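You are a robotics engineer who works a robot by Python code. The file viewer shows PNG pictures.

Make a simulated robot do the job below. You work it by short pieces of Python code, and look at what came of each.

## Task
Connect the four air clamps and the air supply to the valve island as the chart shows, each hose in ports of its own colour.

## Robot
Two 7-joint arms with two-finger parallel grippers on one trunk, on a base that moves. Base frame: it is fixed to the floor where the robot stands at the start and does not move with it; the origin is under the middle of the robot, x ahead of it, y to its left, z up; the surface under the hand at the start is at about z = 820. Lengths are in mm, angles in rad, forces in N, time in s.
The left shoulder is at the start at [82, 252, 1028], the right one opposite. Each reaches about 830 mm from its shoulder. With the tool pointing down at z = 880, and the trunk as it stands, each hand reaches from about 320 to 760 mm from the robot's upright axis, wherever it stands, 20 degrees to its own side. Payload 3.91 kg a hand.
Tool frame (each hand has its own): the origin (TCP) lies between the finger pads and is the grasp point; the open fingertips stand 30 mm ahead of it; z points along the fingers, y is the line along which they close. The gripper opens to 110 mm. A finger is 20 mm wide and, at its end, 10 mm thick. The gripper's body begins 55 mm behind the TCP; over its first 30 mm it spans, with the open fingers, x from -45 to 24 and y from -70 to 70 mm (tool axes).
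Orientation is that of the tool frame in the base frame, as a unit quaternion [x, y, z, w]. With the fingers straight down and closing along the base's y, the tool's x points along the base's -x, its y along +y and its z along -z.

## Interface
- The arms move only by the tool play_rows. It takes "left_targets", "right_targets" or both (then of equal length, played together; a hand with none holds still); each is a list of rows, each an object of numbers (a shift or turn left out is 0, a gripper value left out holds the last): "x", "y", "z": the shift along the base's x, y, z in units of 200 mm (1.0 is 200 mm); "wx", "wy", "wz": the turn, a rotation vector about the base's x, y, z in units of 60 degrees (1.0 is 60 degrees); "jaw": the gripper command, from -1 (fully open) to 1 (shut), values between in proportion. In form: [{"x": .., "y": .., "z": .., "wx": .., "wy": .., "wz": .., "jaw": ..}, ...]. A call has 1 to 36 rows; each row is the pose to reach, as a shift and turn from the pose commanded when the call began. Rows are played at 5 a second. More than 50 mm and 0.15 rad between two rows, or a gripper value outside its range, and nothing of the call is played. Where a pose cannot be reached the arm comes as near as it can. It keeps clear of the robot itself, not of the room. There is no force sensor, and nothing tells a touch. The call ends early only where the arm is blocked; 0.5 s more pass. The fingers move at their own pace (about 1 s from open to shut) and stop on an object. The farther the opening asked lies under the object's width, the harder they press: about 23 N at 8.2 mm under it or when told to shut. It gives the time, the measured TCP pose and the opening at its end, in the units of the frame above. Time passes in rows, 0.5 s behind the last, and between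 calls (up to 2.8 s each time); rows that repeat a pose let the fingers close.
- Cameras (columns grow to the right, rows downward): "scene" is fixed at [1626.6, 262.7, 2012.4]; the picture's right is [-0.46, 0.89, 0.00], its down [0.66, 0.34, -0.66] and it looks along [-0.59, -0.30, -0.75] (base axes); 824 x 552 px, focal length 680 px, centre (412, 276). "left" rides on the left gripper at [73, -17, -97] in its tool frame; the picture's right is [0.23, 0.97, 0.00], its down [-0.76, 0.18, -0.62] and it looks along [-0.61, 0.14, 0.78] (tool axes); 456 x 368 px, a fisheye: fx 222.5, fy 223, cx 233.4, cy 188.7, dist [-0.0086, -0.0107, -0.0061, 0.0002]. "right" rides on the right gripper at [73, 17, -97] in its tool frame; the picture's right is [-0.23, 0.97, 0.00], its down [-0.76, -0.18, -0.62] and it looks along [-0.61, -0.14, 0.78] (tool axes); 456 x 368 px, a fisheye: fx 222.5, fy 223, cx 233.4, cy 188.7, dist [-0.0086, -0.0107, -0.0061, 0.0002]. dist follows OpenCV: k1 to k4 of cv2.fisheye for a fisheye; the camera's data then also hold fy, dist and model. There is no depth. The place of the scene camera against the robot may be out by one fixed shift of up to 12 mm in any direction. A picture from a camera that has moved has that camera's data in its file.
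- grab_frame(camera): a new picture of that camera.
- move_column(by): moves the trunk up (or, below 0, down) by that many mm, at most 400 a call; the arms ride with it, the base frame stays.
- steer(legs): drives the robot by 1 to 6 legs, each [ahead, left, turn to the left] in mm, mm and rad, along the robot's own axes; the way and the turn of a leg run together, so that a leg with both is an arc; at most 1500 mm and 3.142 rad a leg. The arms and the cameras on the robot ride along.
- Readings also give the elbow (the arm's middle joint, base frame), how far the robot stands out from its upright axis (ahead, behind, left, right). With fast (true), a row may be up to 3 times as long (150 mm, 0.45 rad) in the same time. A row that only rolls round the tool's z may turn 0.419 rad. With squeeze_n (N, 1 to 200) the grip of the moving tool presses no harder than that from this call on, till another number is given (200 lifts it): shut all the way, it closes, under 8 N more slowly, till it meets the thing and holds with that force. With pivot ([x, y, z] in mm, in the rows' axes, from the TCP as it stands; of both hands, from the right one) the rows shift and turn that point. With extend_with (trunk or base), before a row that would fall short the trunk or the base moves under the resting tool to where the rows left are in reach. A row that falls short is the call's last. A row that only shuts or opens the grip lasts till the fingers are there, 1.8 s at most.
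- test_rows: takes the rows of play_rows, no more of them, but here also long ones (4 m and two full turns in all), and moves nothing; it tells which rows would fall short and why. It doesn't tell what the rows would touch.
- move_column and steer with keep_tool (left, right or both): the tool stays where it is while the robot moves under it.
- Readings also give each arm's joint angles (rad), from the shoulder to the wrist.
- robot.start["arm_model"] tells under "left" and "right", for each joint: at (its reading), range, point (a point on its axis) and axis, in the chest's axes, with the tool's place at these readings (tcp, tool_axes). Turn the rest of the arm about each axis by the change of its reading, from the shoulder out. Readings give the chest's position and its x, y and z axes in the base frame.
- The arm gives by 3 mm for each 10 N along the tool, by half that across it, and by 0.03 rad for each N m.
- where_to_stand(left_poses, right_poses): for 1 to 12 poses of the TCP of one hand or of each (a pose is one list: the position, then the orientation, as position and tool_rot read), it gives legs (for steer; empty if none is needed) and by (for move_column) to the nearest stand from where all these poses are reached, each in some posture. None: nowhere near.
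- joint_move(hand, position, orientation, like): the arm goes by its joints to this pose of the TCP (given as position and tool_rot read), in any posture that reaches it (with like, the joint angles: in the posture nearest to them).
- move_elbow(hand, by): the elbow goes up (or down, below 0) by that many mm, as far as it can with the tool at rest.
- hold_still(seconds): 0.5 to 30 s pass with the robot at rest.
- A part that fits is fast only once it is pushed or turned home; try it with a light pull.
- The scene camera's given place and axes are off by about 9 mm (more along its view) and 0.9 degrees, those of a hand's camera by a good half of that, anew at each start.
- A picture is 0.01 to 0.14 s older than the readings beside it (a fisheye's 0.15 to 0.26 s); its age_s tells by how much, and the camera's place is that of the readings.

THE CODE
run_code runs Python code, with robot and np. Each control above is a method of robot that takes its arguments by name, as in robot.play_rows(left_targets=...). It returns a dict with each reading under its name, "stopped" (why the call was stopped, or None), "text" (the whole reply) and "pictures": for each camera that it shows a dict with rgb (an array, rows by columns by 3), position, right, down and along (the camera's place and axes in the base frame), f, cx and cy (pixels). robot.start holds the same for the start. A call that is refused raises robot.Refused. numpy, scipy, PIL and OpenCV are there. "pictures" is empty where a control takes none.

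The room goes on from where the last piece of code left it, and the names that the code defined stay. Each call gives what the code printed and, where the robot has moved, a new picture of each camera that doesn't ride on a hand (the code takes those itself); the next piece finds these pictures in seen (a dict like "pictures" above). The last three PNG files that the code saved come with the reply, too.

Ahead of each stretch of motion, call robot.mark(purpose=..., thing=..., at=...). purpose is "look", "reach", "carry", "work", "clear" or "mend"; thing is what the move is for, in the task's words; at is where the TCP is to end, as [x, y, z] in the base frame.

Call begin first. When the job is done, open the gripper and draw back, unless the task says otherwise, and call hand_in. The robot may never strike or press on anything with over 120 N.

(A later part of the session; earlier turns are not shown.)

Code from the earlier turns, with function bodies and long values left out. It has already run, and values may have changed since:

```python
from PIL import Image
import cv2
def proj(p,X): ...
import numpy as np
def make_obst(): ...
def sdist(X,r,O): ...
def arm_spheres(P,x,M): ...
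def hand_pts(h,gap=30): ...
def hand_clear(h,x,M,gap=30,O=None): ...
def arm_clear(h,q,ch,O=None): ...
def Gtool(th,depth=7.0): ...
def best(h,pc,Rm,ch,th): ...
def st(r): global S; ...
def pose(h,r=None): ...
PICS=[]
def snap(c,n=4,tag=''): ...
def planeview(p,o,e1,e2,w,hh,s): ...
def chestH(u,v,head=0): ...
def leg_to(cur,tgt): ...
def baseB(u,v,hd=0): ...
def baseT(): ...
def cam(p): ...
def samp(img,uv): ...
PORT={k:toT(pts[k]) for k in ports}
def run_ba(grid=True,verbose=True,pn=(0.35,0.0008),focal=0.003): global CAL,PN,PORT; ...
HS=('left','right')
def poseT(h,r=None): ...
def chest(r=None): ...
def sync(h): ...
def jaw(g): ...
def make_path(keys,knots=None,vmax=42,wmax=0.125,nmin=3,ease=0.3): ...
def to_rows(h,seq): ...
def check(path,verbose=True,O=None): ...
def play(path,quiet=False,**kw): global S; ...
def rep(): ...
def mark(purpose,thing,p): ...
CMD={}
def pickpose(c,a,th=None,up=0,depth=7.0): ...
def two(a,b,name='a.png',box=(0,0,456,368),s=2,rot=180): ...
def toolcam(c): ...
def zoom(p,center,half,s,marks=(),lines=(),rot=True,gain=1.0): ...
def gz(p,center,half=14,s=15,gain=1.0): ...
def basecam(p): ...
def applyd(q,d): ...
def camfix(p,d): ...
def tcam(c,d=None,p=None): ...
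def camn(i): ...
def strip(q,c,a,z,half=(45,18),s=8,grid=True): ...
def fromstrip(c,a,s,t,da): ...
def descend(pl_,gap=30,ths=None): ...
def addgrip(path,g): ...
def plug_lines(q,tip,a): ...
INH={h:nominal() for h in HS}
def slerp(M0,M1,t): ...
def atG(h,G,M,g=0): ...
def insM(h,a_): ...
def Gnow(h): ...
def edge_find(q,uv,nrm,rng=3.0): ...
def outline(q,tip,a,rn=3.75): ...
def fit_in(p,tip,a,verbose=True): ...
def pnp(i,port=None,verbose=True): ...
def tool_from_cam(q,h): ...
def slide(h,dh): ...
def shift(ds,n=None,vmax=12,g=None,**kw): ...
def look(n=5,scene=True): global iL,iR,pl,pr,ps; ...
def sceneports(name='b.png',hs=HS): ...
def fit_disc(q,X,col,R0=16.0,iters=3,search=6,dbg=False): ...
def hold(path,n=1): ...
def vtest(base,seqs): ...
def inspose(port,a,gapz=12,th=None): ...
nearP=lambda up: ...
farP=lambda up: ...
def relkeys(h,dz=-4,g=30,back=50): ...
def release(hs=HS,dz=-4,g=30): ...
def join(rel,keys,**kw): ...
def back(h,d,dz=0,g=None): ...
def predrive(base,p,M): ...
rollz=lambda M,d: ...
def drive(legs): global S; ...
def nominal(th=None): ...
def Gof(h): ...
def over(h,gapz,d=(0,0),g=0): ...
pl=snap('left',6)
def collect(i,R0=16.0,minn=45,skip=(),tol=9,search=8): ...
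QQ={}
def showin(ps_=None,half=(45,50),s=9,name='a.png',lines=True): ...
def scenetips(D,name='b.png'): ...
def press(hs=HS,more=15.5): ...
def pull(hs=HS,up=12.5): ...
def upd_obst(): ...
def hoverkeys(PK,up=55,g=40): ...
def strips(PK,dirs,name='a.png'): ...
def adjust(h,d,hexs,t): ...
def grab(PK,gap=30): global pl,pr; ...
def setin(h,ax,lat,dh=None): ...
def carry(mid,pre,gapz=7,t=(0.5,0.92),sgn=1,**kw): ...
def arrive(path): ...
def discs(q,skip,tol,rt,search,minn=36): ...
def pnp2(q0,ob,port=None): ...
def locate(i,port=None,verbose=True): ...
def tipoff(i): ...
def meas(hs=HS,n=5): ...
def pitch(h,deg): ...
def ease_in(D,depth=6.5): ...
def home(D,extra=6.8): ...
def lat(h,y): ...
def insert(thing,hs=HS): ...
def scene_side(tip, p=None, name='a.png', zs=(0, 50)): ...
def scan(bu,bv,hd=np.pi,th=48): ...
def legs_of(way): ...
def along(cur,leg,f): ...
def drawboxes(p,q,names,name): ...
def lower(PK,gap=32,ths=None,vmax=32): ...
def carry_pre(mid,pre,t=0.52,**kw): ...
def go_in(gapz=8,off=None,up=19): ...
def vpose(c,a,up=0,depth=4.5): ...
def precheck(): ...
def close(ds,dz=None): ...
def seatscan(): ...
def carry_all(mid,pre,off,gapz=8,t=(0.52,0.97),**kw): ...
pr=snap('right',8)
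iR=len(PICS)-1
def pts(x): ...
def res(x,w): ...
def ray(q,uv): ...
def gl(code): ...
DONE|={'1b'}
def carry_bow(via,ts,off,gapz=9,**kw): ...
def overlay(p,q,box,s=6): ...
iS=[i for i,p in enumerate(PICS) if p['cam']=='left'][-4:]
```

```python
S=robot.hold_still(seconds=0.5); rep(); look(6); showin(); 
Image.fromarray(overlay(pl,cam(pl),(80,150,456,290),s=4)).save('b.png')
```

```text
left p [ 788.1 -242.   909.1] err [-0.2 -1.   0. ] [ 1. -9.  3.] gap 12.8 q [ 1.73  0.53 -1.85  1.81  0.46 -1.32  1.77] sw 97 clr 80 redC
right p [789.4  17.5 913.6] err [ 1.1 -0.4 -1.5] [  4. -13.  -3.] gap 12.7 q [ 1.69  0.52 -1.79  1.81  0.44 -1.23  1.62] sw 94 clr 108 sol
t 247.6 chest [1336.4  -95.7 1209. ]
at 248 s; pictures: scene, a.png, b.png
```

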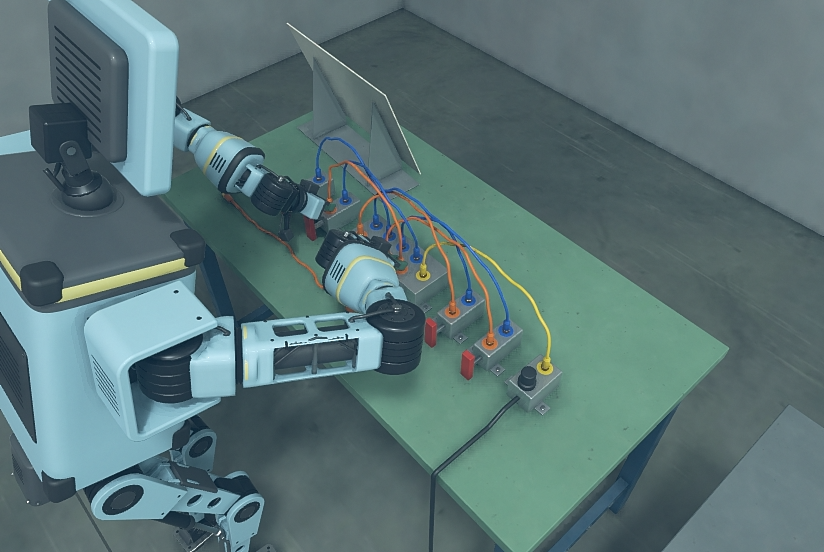

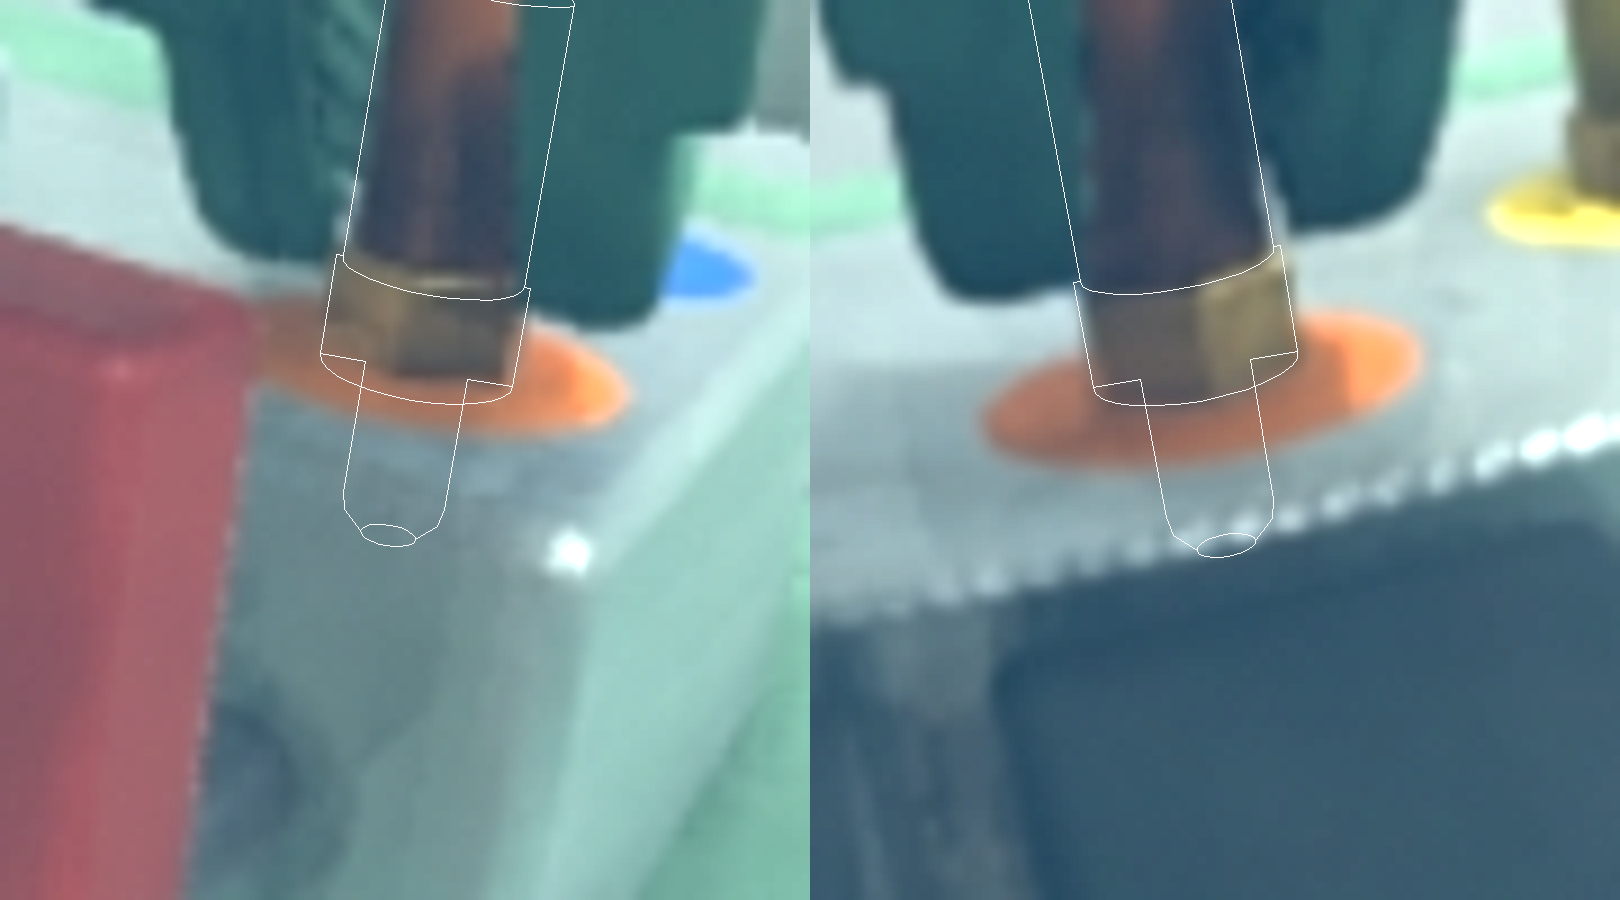

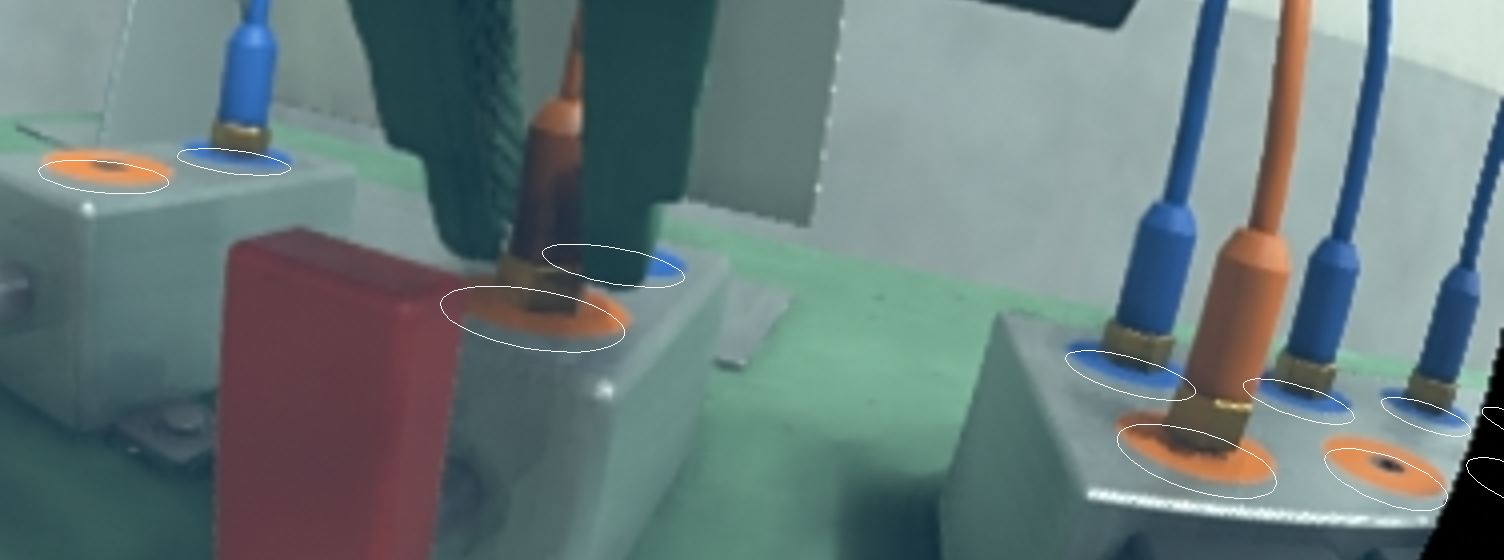

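```python
S=robot.hold_still(seconds=0.5); rep(); look(6); showin()
D={h:tipoff(i) for h,i in (('left',iL),('right',iR))}
def side(q,k,s=12,zr=(-10,56),half=18,gain=1.5):
    c=PORT[k]; r_=c-q['position']; n=np.cross(r_,[0,0,1.]); n/=np.linalg.norm(n)
    tt,zz=np.meshgrid(np.arange(-half,half,1/s),np.arange(zr[1],zr[0],-1/s))
    X_=c+tt[...,None]*n+zz[...,None]*np.array([0,0,1.]); uv=proj(q,X_.reshape(-1,3)).astype(np.float32)
    im=cv2.remap(q['rgb'],uv[:,0].reshape(tt.shape),uv[:,1].reshape(tt.shape),cv2.INTER_CUBIC); im=np.clip(im*gain,0,255).astype(np.uint8)
    for z in (0,8,30):
        y=int((zr[1]-z)*s)
        for x in range(0,im.shape[1],14): cv2.line(im,(x,y),(x+3,y),(255,255,255),1)
    cv2.putText(im,k,(5,22),0,0.7,(255,255,255),2); return im
Image.fromarray(np.hstack([side(QQ['right'],k,s=8) for k in ('1o','2o','4o','2b','3b','4b','Iy')])).save('b.png')
Image.fromarray(np.hstack([side(QQ['left'],k,s=8) for k in ('Co','Db','4o','4b','3b','2b')])).save('c.png')
```

```text
left p [ 788.1 -242.   909.1] err [-0.2 -1.   0. ] [ 0. -7.  3.] gap 12.8 q [ 1.73  0.53 -1.85  1.81  0.46 -1.32  1.77] sw 97 clr 79 redC
right p [789.4  17.5 913.6] err [ 1.1 -0.4 -1.5] [  4. -13.  -3.] gap 12.6 q [ 1.69  0.52 -1.79  1.81  0.44 -1.23  1.62] sw 94 clr 107 sol
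t 248.2 chest [1336.1  -94.7 1208.7]
 pnp ['Do', 'Co', '3o'] [ 1.54 -1.4  -1.7 ] [ 3.6 -2.5 -0.1] res 0.16
left Co tip-port [  0.8   -0.12 -14.83] axis [ 0.01   0.001 -1.   ] tcp-cmd [ 2.87 -1.54 -1.25]
 pnp ['3o', '1o'] [ 0.46 -1.57 -1.63] [2.5 1.3 0. ] res 0.02
right 1o tip-port [ -0.45  -0.18 -12.52] axis [ 0.015  0.004 -1.   ] tcp-cmd [ 2.19 -2.05 -3.29]
at 248 s; pictures: scene, a.png, c.png
```

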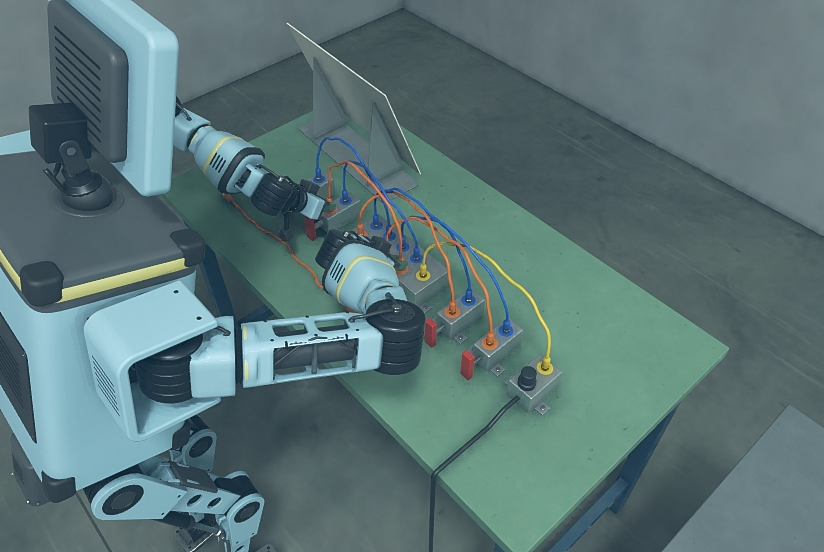

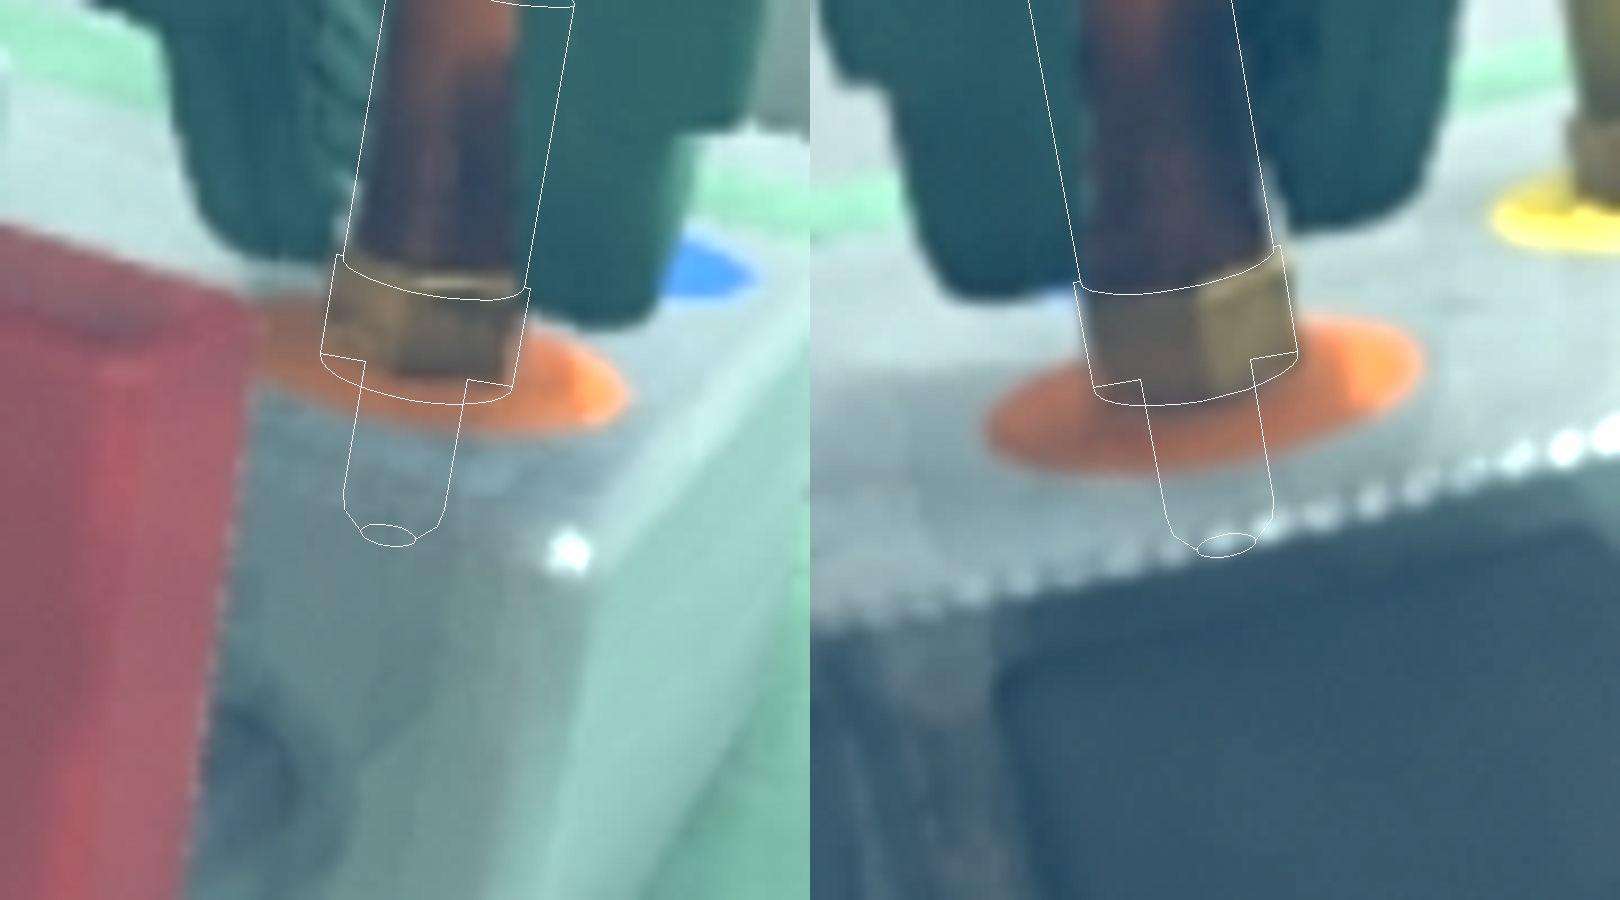

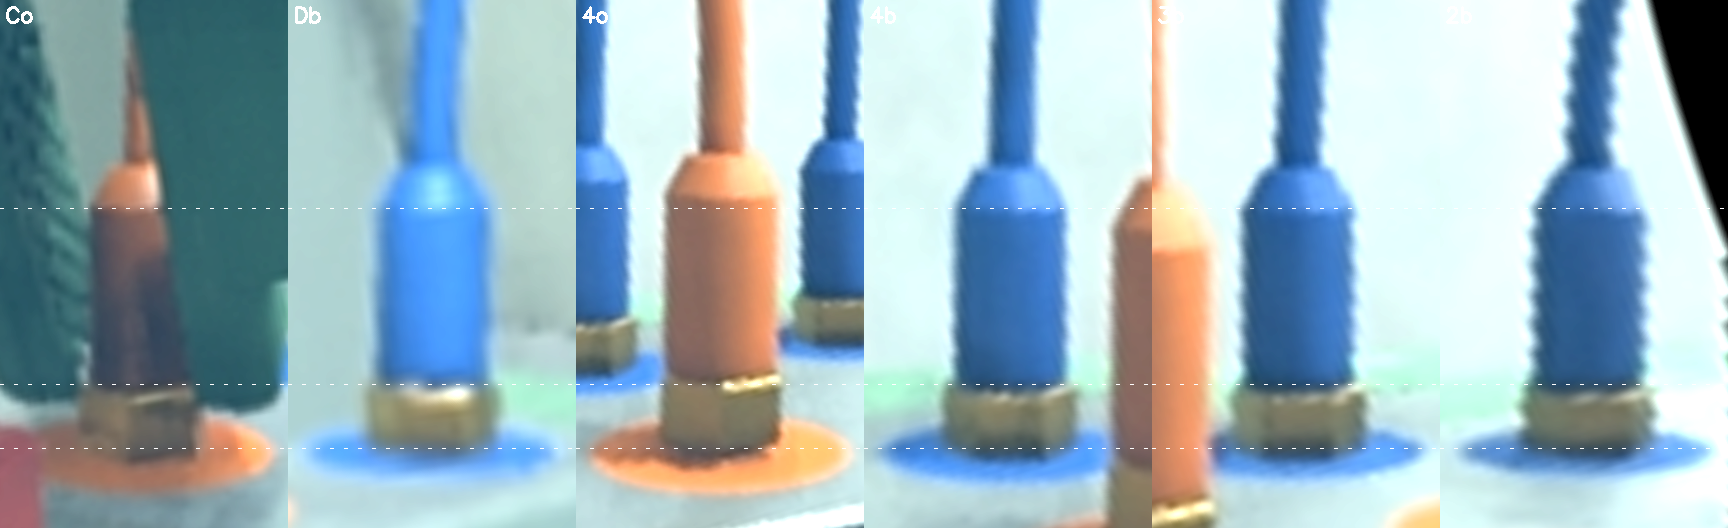

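View b.png

```text
The path b.png is not an absolute path, it should start with `/`. Maybe you meant /b.png?
```

```python
Image.fromarray(np.hstack([side(QQ['right'],k,s=8,half=15) for k in ('1o','2o','4o','2b','3b','4b','Iy')])).save('d.png')
Image.fromarray(np.hstack([side(QQ['right'],k,s=8,half=15) for k in ('Bb','Bo','Ab','Ao','Sy')])).save('e.png')
```

```text
at 248 s; pictures: d.png, e.png
```

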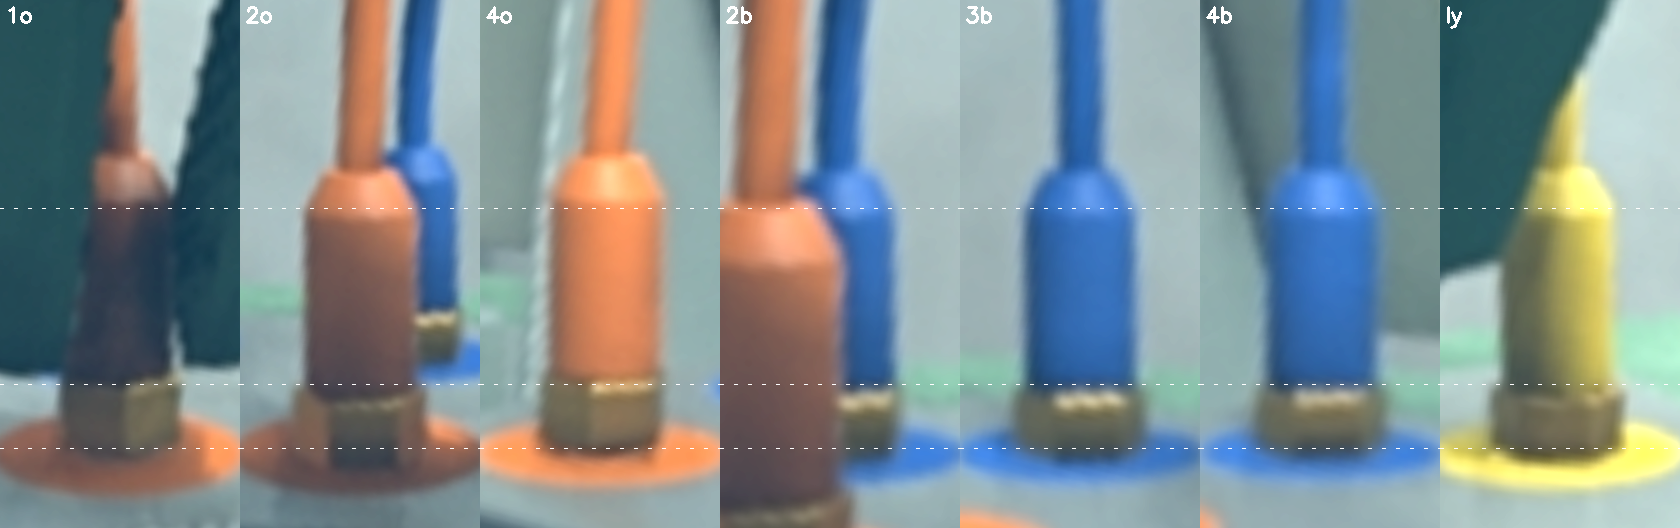

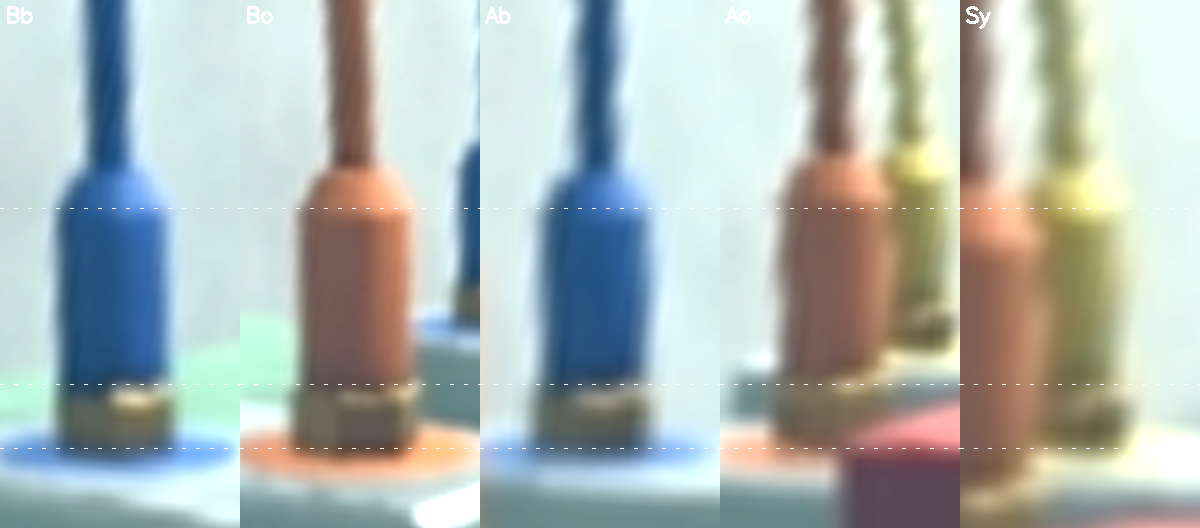

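```python
def hist(k,maxd=330,start=0):
    out=[]
    for i,p in enumerate(PICS):
        if i<start or p['cam']=='scene': continue
        q=cam(p); d=PORT[k]+[0,0,15]-q['position']; dist=np.linalg.norm(d)
        if dist>maxd or abs(d[2])/dist>0.55 or d@q['along']/dist<0.55: continue
        uv=proj(q,PORT[k]+[0,0,15])
        if not(10<uv[0]<446 and 5<uv[1]<235): continue
        out.append((i,p['cam'],round(p['S'].get('time',p['S'].get('t',0)) or 0,1),int(dist)))
    return out
print([k for k in PICS[-1]['S']])
print(hist('4o')); print(hist('Ao'))
```

```text
['stopped', 'text', 'clock', 'left_position', 'left_tool_rot', 'left_finger_gap', 'left_joint angles', 'left_elbow', 'right_position', 'right_tool_rot', 'right_finger_gap', 'right_joint angles', 'right_elbow', 'trunk travel left (down, up)', 'robot x, y, heading', 'stands out', 'chest position', 'chest axes']
[(17, 'right', 0, 282), (20, 'right', 0, 149), (23, 'right', 0, 144), (26, 'right', 0, 144), (29, 'right', 0, 143), (32, 'right', 0, 142), (35, 'right', 0, 141), (38, 'right', 0, 141), (41, 'right', 0, 185), (55, 'right', 0, 197), (58, 'right', 0, 197), (61, 'right', 0, 195), (64, 'right', 0, 195), (67, 'right', 0, 194), (70, 'right', 0, 232), (79, 'right', 0, 234), (82, 'right', 0, 233), (85, 'right', 0, 233), (88, 'right', 0, 233), (91, 'right', 0, 273), (106, 'right', 0, 188), (109, 'right', 0, 187), (112, 'right', 0, 185), (115, 'right', 0, 184), (118, 'right', 0, 184), (133, 'right', 0, 278), (137, 'right', 0, 278), (140, 'right', 0, 278), (143, 'right', 0, 276), (163, 'right', 0, 191), (166, 'right', 0, 106), (169, 'right', 0, 98), (172, 'right', 0, 95), (175, 'right', 0, 96), (223, 'right', 0, 231), (246, 'left', 0, 165), (247, 'right', 0, 190), (249, 'left', 0, 161), (250, 'right', 0, 186), (252,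 'left', 0, 160), (253, 'right', 0, 186), (255, 'left', 0, 158), (256, 'right', 0, 185), (258, 'left', 0, 158), (259, 'right', 0, 185), (261, 'left', 0, 158), (262, 'right', 0, 186), (264, 'left', 0, 158), (265, 'right', 0, 186)]
[(16, 'left', 0, 318), (19, 'left', 0, 191), (22, 'left', 0, 188), (25, 'left', 0, 187), (28, 'left', 0, 187), (31, 'left', 0, 185), (34, 'left', 0, 186), (37, 'left', 0, 185), (40, 'left', 0, 221), (54, 'left', 0, 156), (57, 'left', 0, 154), (60, 'left', 0, 151), (63, 'left', 0, 151), (66, 'left', 0, 151), (69, 'left', 0, 196), (78, 'left', 0, 204), (81, 'left', 0, 200), (84, 'left', 0, 199), (87, 'left', 0, 198), (90, 'left', 0, 241), (105, 'left', 0, 231), (108, 'left', 0, 229), (111, 'left', 0, 229), (114, 'left', 0, 228), (117, 'left', 0, 228), (132, 'left', 0, 214), (136, 'left', 0, 210), (139, 'left', 0, 209), (142, 'left', 0, 209), (181, 'right', 0, 116)]
at 248 s; pictures: none, as the robot has not moved
```

```python
def sidep(i,k):
    q=cam(PICS[i]); im=side(q,k,s=7,half=17,zr=(-12,50),gain=1.3); cv2.putText(im,'%d t%.0f'%(i,PICS[i]['S']['clock']),(5,46),0,0.6,(255,255,255),2); return im
Image.fromarray(np.vstack([np.hstack([sidep(i,'4o') for i in (32,35,38,41,55,67,85)]),np.hstack([sidep(i,'4o') for i in (106,118,143,163,166,175,223)])])).save('a.png')
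Image.fromarray(np.vstack([np.hstack([sidep(i,'Ao') for i in (60,63,66,69,78,90,105)]),np.hstack([sidep(i,'Ao') for i in (117,132,142,181)]+[sidep(i,'Bo') for i in (37,40,54)])])).save('b.png')
```

```text
at 248 s; pictures: a.png, b.png
```

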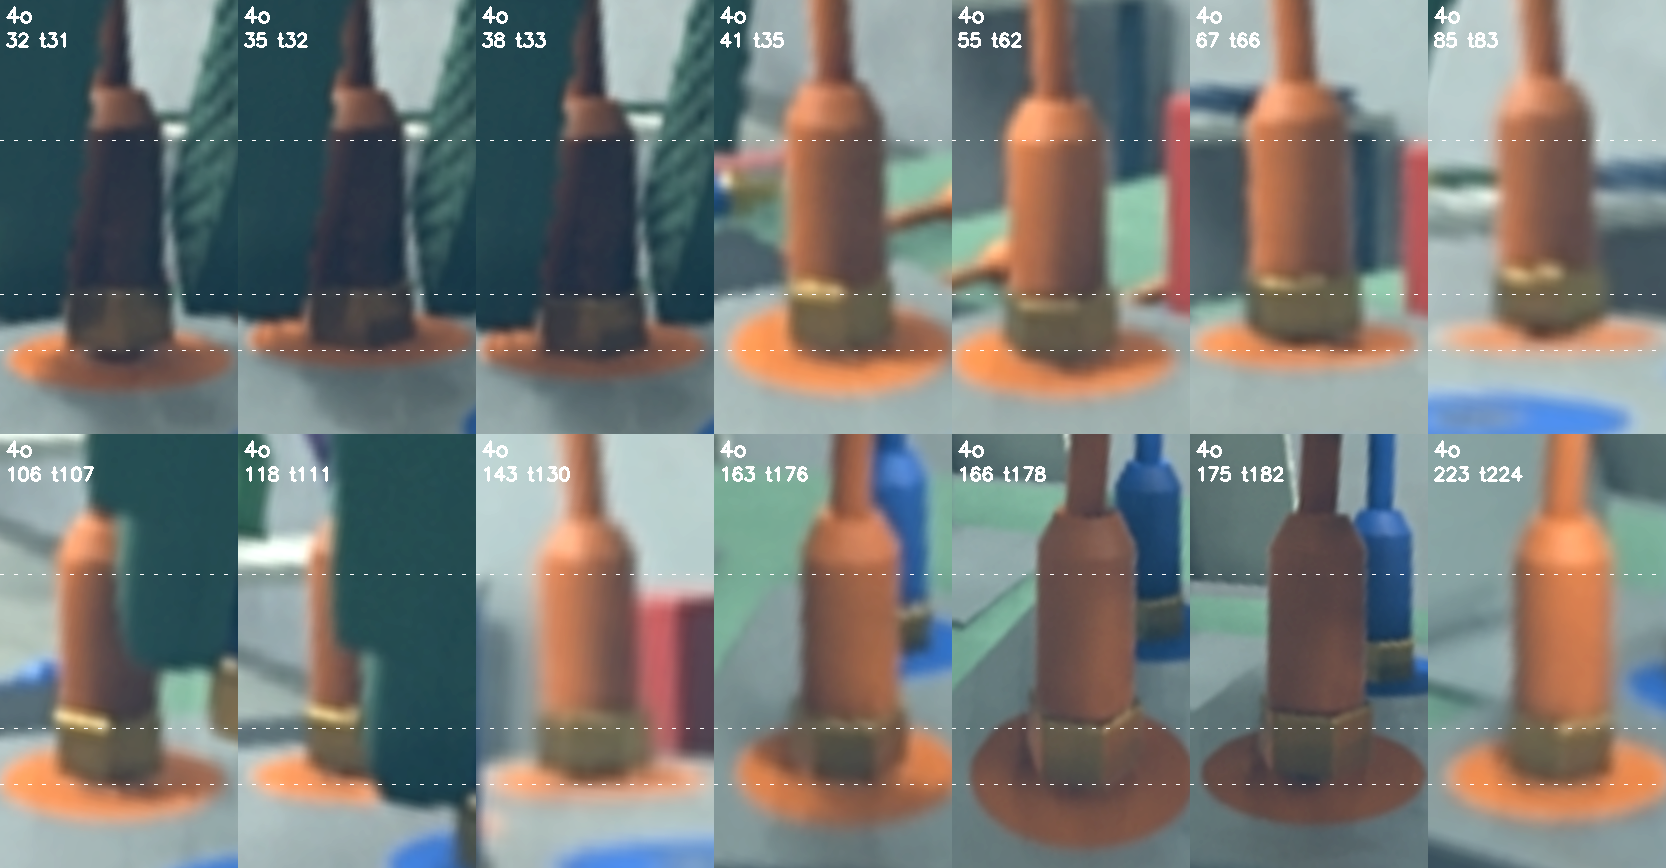

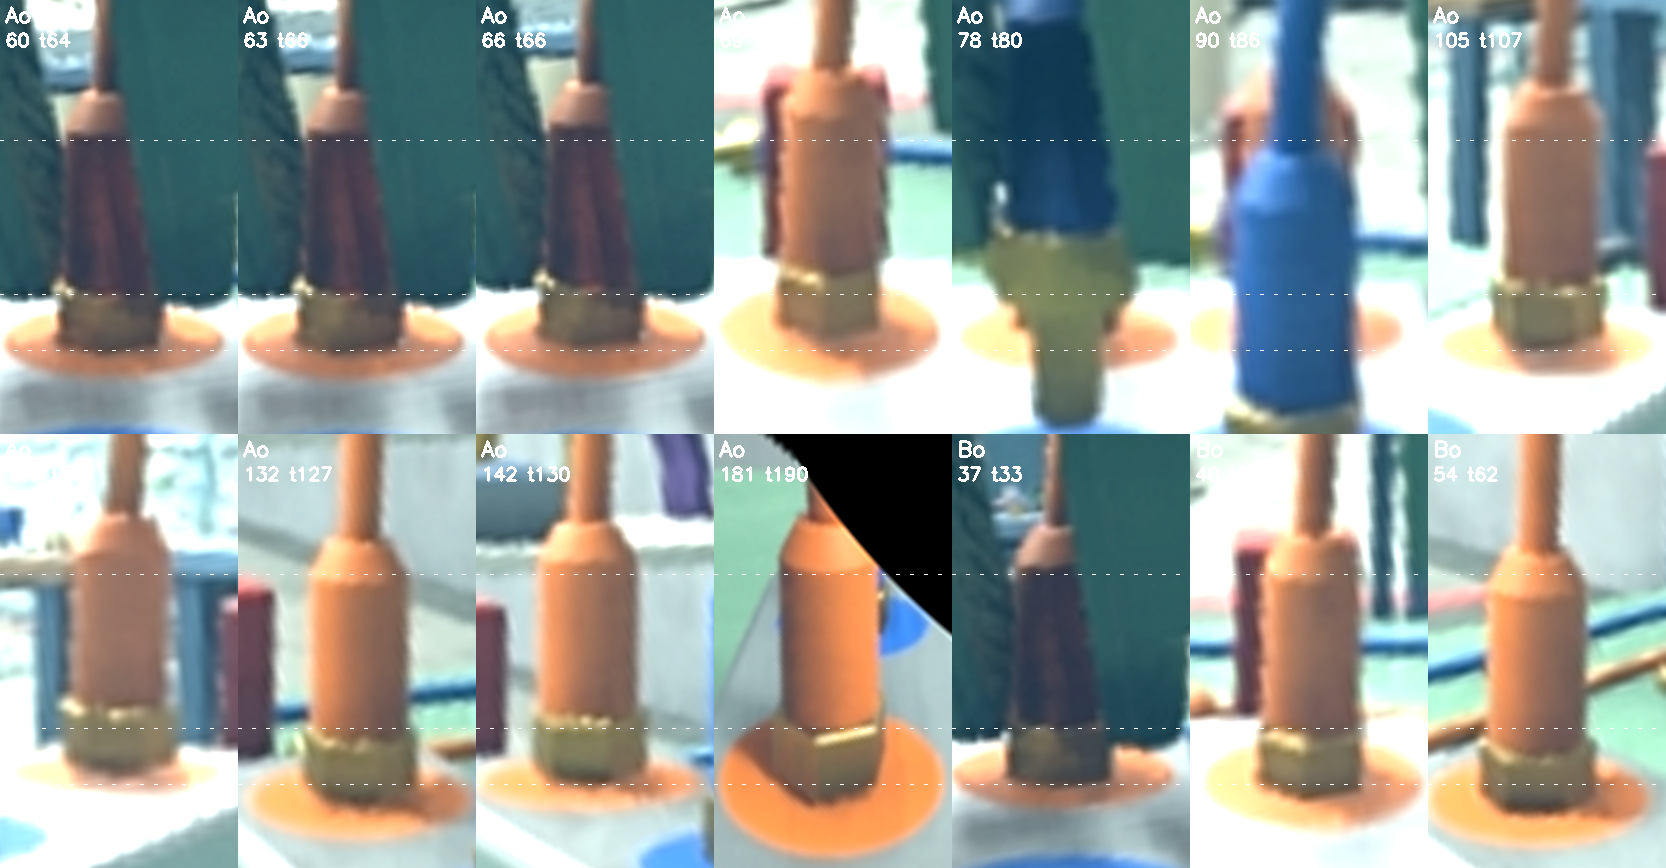

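```python
mark('work','orange hose, valve 1 to clamp C',CMD['right'][0]+[0,0,3])
path=shift({h:[0,0,3.0] for h in HS},n=2,vmax=3,ease=0.2); play(hold(path,2)); D=meas(HS)
Image.fromarray(np.hstack([side(QQ['left'],'Co',s=8),side(QQ['left'],'Db',s=8),side(QQ['right'],'1o',s=8),side(QQ['right'],'2o',s=8)])).save('c.png')
```

```text
["left joints allow a turn about the tool's z of: [5.236, -2.618]", "right joints allow a turn about the tool's z of: [2.793, -5.236]"]
left p [ 788.  -242.2  909.4] err [-0.4 -1.1 -2.7] [  2. -13.  -2.] gap 12.8 q [ 1.73  0.54 -1.85  1.81  0.46 -1.32  1.77] sw 97 clr 79 redC
right p [789.8  17.8 919.9] err [ 1.5 -0.1  1.8] [ 4. -4. -4.] gap 12.7 q [ 1.7   0.52 -1.78  1.82  0.44 -1.24  1.62] sw 94 clr 112 sol
t 249.1 chest [1335.6  -94.9 1208.7]
 pnp ['Do', 'Co', '3o'] [ 1.18 -1.64 -2.09] [ 3.1 -1.3  0.8] res 0.07
left Co tip-port [  0.77  -0.15 -14.85] axis [ 0.015  0.002 -1.   ] tcp-cmd [ 2.6  -1.66 -4.16]
 no discs
right 1o tip-port [-1.89  1.3  -4.3 ] axis [ 0.005  0.003 -1.   ] tcp-cmd [ 1.23 -0.61  1.72]
at 249 s; pictures: scene, a.png, c.png
```

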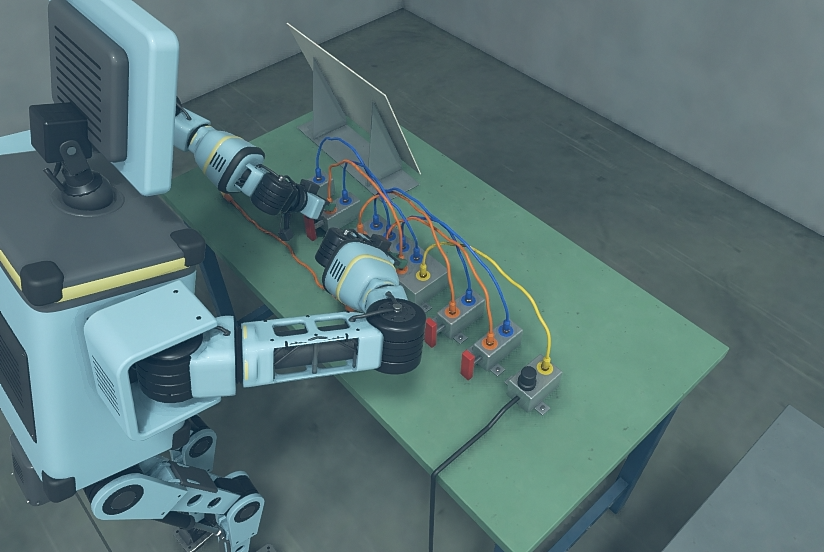

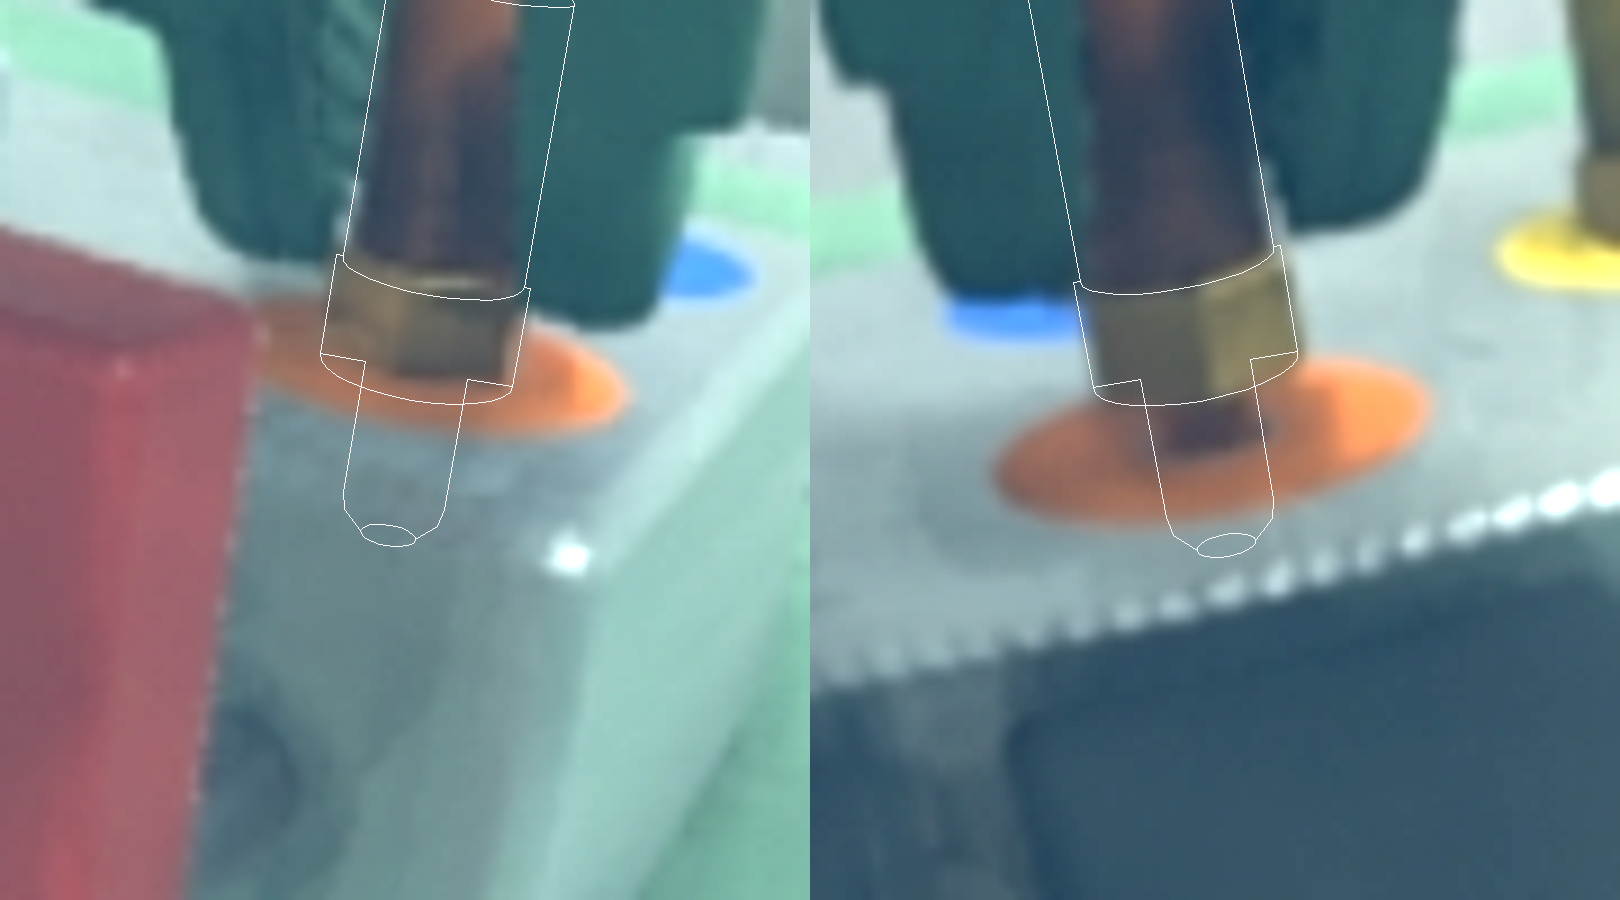

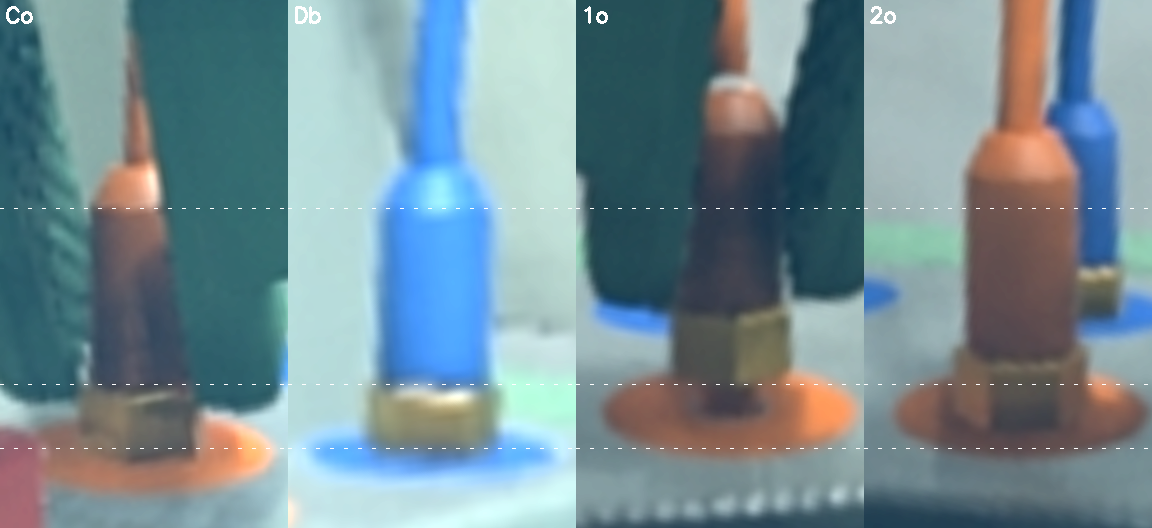

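```python
DONE|={'Co'}; upd_obst()
pL,ML=CMD['left']; pR,MR=CMD['right']
mark('mend','orange hose, valve 1',pR+[0,0,12])
path={'left':[(pL-[0,0,5],ML,0),(pL-[0,0,5],ML,30),(pL-[0,0,4],ML,30),(pL-[0,0,4],ML,30)],'right':[(pR+[0,0,z],MR,0) for z in (4,9,12,12)]}
play(path); D=meas(('right',)); tipoff(iL); print('model',INH['right'][0].round(2)); t=fit_in(pr,*INH['right'])
Image.fromarray(np.hstack([side(QQ['left'],'Co',s=8),side(QQ['left'],'Db',s=8),side(QQ['left'],'4b',s=8),side(QQ['right'],'1o',s=8),side(QQ['right'],'2o',s=8)])).save('c.png')
```

```text
["left joints allow a turn about the tool's z of: [5.236, -2.618]", "right joints allow a turn about the tool's z of: [2.793, -5.236]"]
left p [ 787.3 -241.5  909.5] err [-1.  -0.4  1.4] [-2. -1.  3.] gap 30.1 q [ 1.72  0.53 -1.85  1.8   0.44 -1.32  1.77] sw 97 clr 78 redC
right p [788.7  15.8 931. ] err [ 0.4 -2.1  0.9] [ 1. -2. -1.] gap 12.6 q [ 1.71  0.53 -1.77  1.84  0.45 -1.25  1.61] sw 93 clr 124 sol
t 250.1 chest [1336.2  -94.8 1208.8]
 pnp ['3o', '1o'] [-0.71 -3.44 -0.39] [ 3.  -0.9 -0.9] res 0.02
right 1o tip-port [-1.82 -0.69  3.28] axis [ 0.004 -0.    -1.   ] tcp-cmd [ 1.35 -2.38 -2.72]
 pnp ['Do', '3o'] [-0.   -2.18 -1.68] [ 2.9 -1.2  0.9] res 0.05
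left Co tip-port [ -1.21   2.19 -15.27] axis [ 0.004 -0.    -1.   ] tcp-cmd [ 1.17  0.8  -0.83]
model [22.79 -0.18 49.97]
right tip [23.33 -0.32 50.46] dia 7.48 hex [0.11 0.2 ] sd 0.09 0.11 0.1
at 250 s; pictures: scene, a.png, c.png
```

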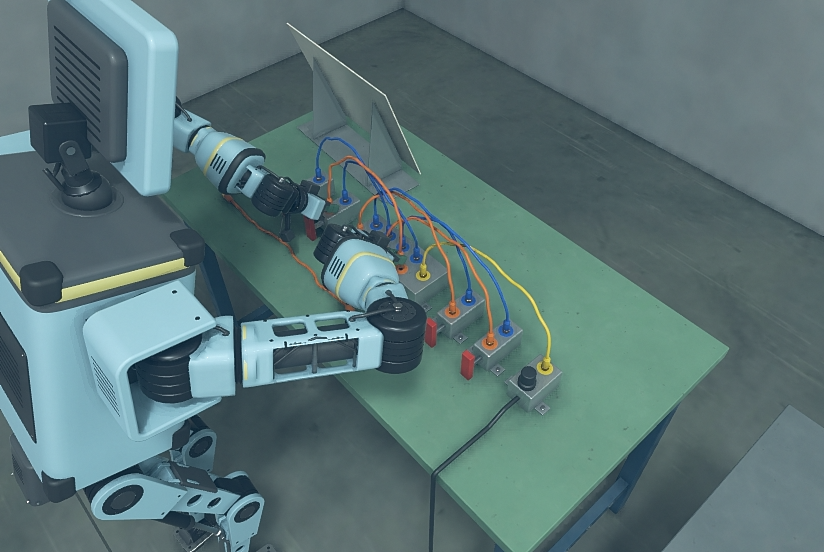

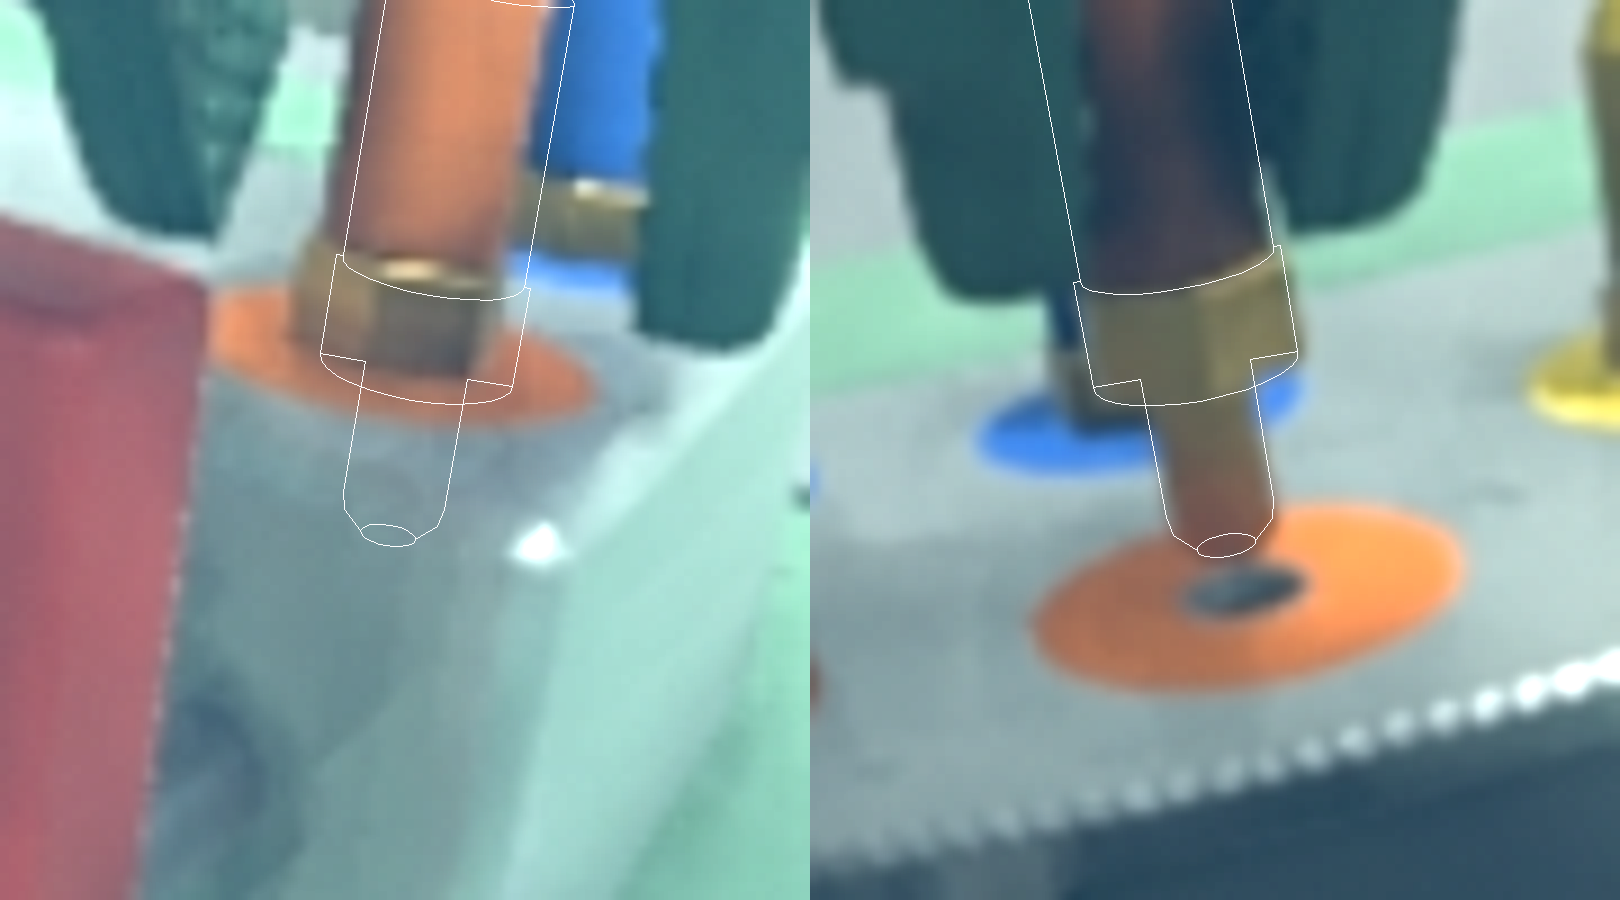

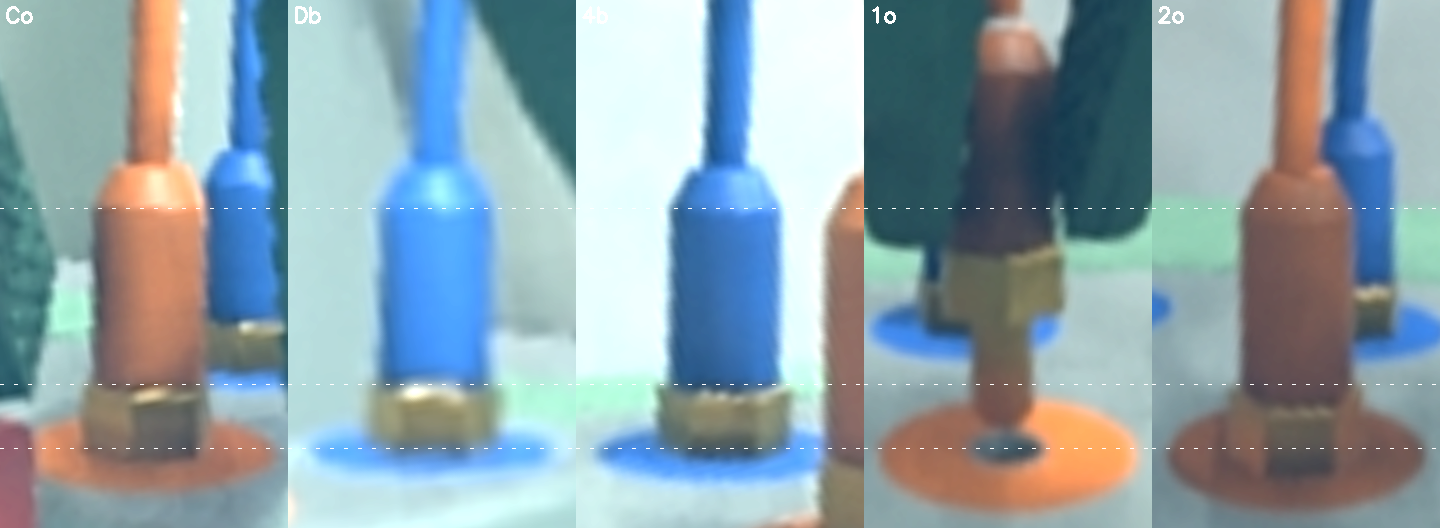

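```python
def home(D,extra=6.8,up=2.5):
    hs=tuple(D)
    if not all(d[2]<-2.3 for d in D.values()): print('NOT ENTERED'); return D
    path=shift({h:[0,0,-(14+D[h][2]+extra)] for h in hs},n=4,vmax=5.5,ease=0.2); play(hold(path),quiet=True); D=meas(hs); rep(); showin(name='b.png')
    if all(d[2]<-13.0 for d in D.values()): D=pull(hs,{h:poseT(h)[0][2]-CMD[h][0][2]+up for h in hs})
    else: print('NOT SEATED')
    return D
slide('right',-0.6)
D=insert('orange hose, valve 1',hs=('right',))
Image.fromarray(np.hstack([side(QQ['right'],k,s=8) for k in ('1o','2o','3b','4o','Iy')])).save('c.png')
```

```text
pnp ['3o', '1o'] [-0.71 -3.44 -0.39] [ 3.  -0.9 -0.9] res 0.02
right 1o tip-port [-1.22 -0.78  3.53] axis [ 0.004 -0.    -1.   ] tcp-cmd [ 1.35 -2.38 -2.72]
["right joints allow a turn about the tool's z of: [2.793, -5.236]"]
 pnp ['3o'] [ 0.9  -2.05 -1.53] [ 2.9  2.2 -0.8] res 0.02
right 1o tip-port [-0.62 -0.34 -3.64] axis [-0.001 -0.001 -1.   ] tcp-cmd [ 1.   -2.59  0.02]
["right joints allow a turn about the tool's z of: [2.793, -5.236]"]
 pnp ['3o', '1o'] [ 0.17 -0.96 -2.11] [2.  1.  0.6] res 0.03
right 1o tip-port [ -0.29  -0.27 -13.46] axis [-0.014 -0.001 -1.   ] tcp-cmd [ 1.98 -2.6   7.07]
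left p [ 789.3 -240.7  908. ] err [ 0.9  0.3 -0.1] [-2. -1.  3.] gap 30.1 q [ 1.72  0.53 -1.85  1.8   0.44 -1.32  1.77] sw 97 clr 80 redC
right p [789.2  17.1 910.7] err [-0.3 -1.6  7.8] [ 1. 15.  1.] gap 12.6 q [ 1.67  0.52 -1.79  1.81  0.39 -1.23  1.64] sw 94 clr 105 sol
t 253.0 chest [1337.7  -95.9 1210.3]
["right joints allow a turn about the tool's z of: [2.793, -5.236]"]
 pnp ['3o', '1o'] [ 0.27 -2.5  -1.33] [3.2 0.6 1. ] res 0.01
right 1o tip-port [ -0.09  -0.3  -14.36] axis [ 0.007 -0.    -1.   ] tcp-cmd [ 1.1  -2.65 -3.64]
left p [ 788.1 -241.2  910.4] err [-0.2 -0.1  2.3] [-2. -1.  3.] gap 30.1 q [ 1.72  0.53 -1.85  1.81  0.45 -1.32  1.77] sw 97 clr 78 redC
right p [788.7  17.1 911.2] err [-0.8 -1.6 -2. ] [ 2. -5. -0.] gap 12.7 q [ 1.67  0.52 -1.78  1.81  0.42 -1.23  1.62] sw 94 clr 105 sol
t 253.9 chest [1334.4  -95.5 1209.6]
at 254 s; pictures: scene, b.png, a.png, c.png
```

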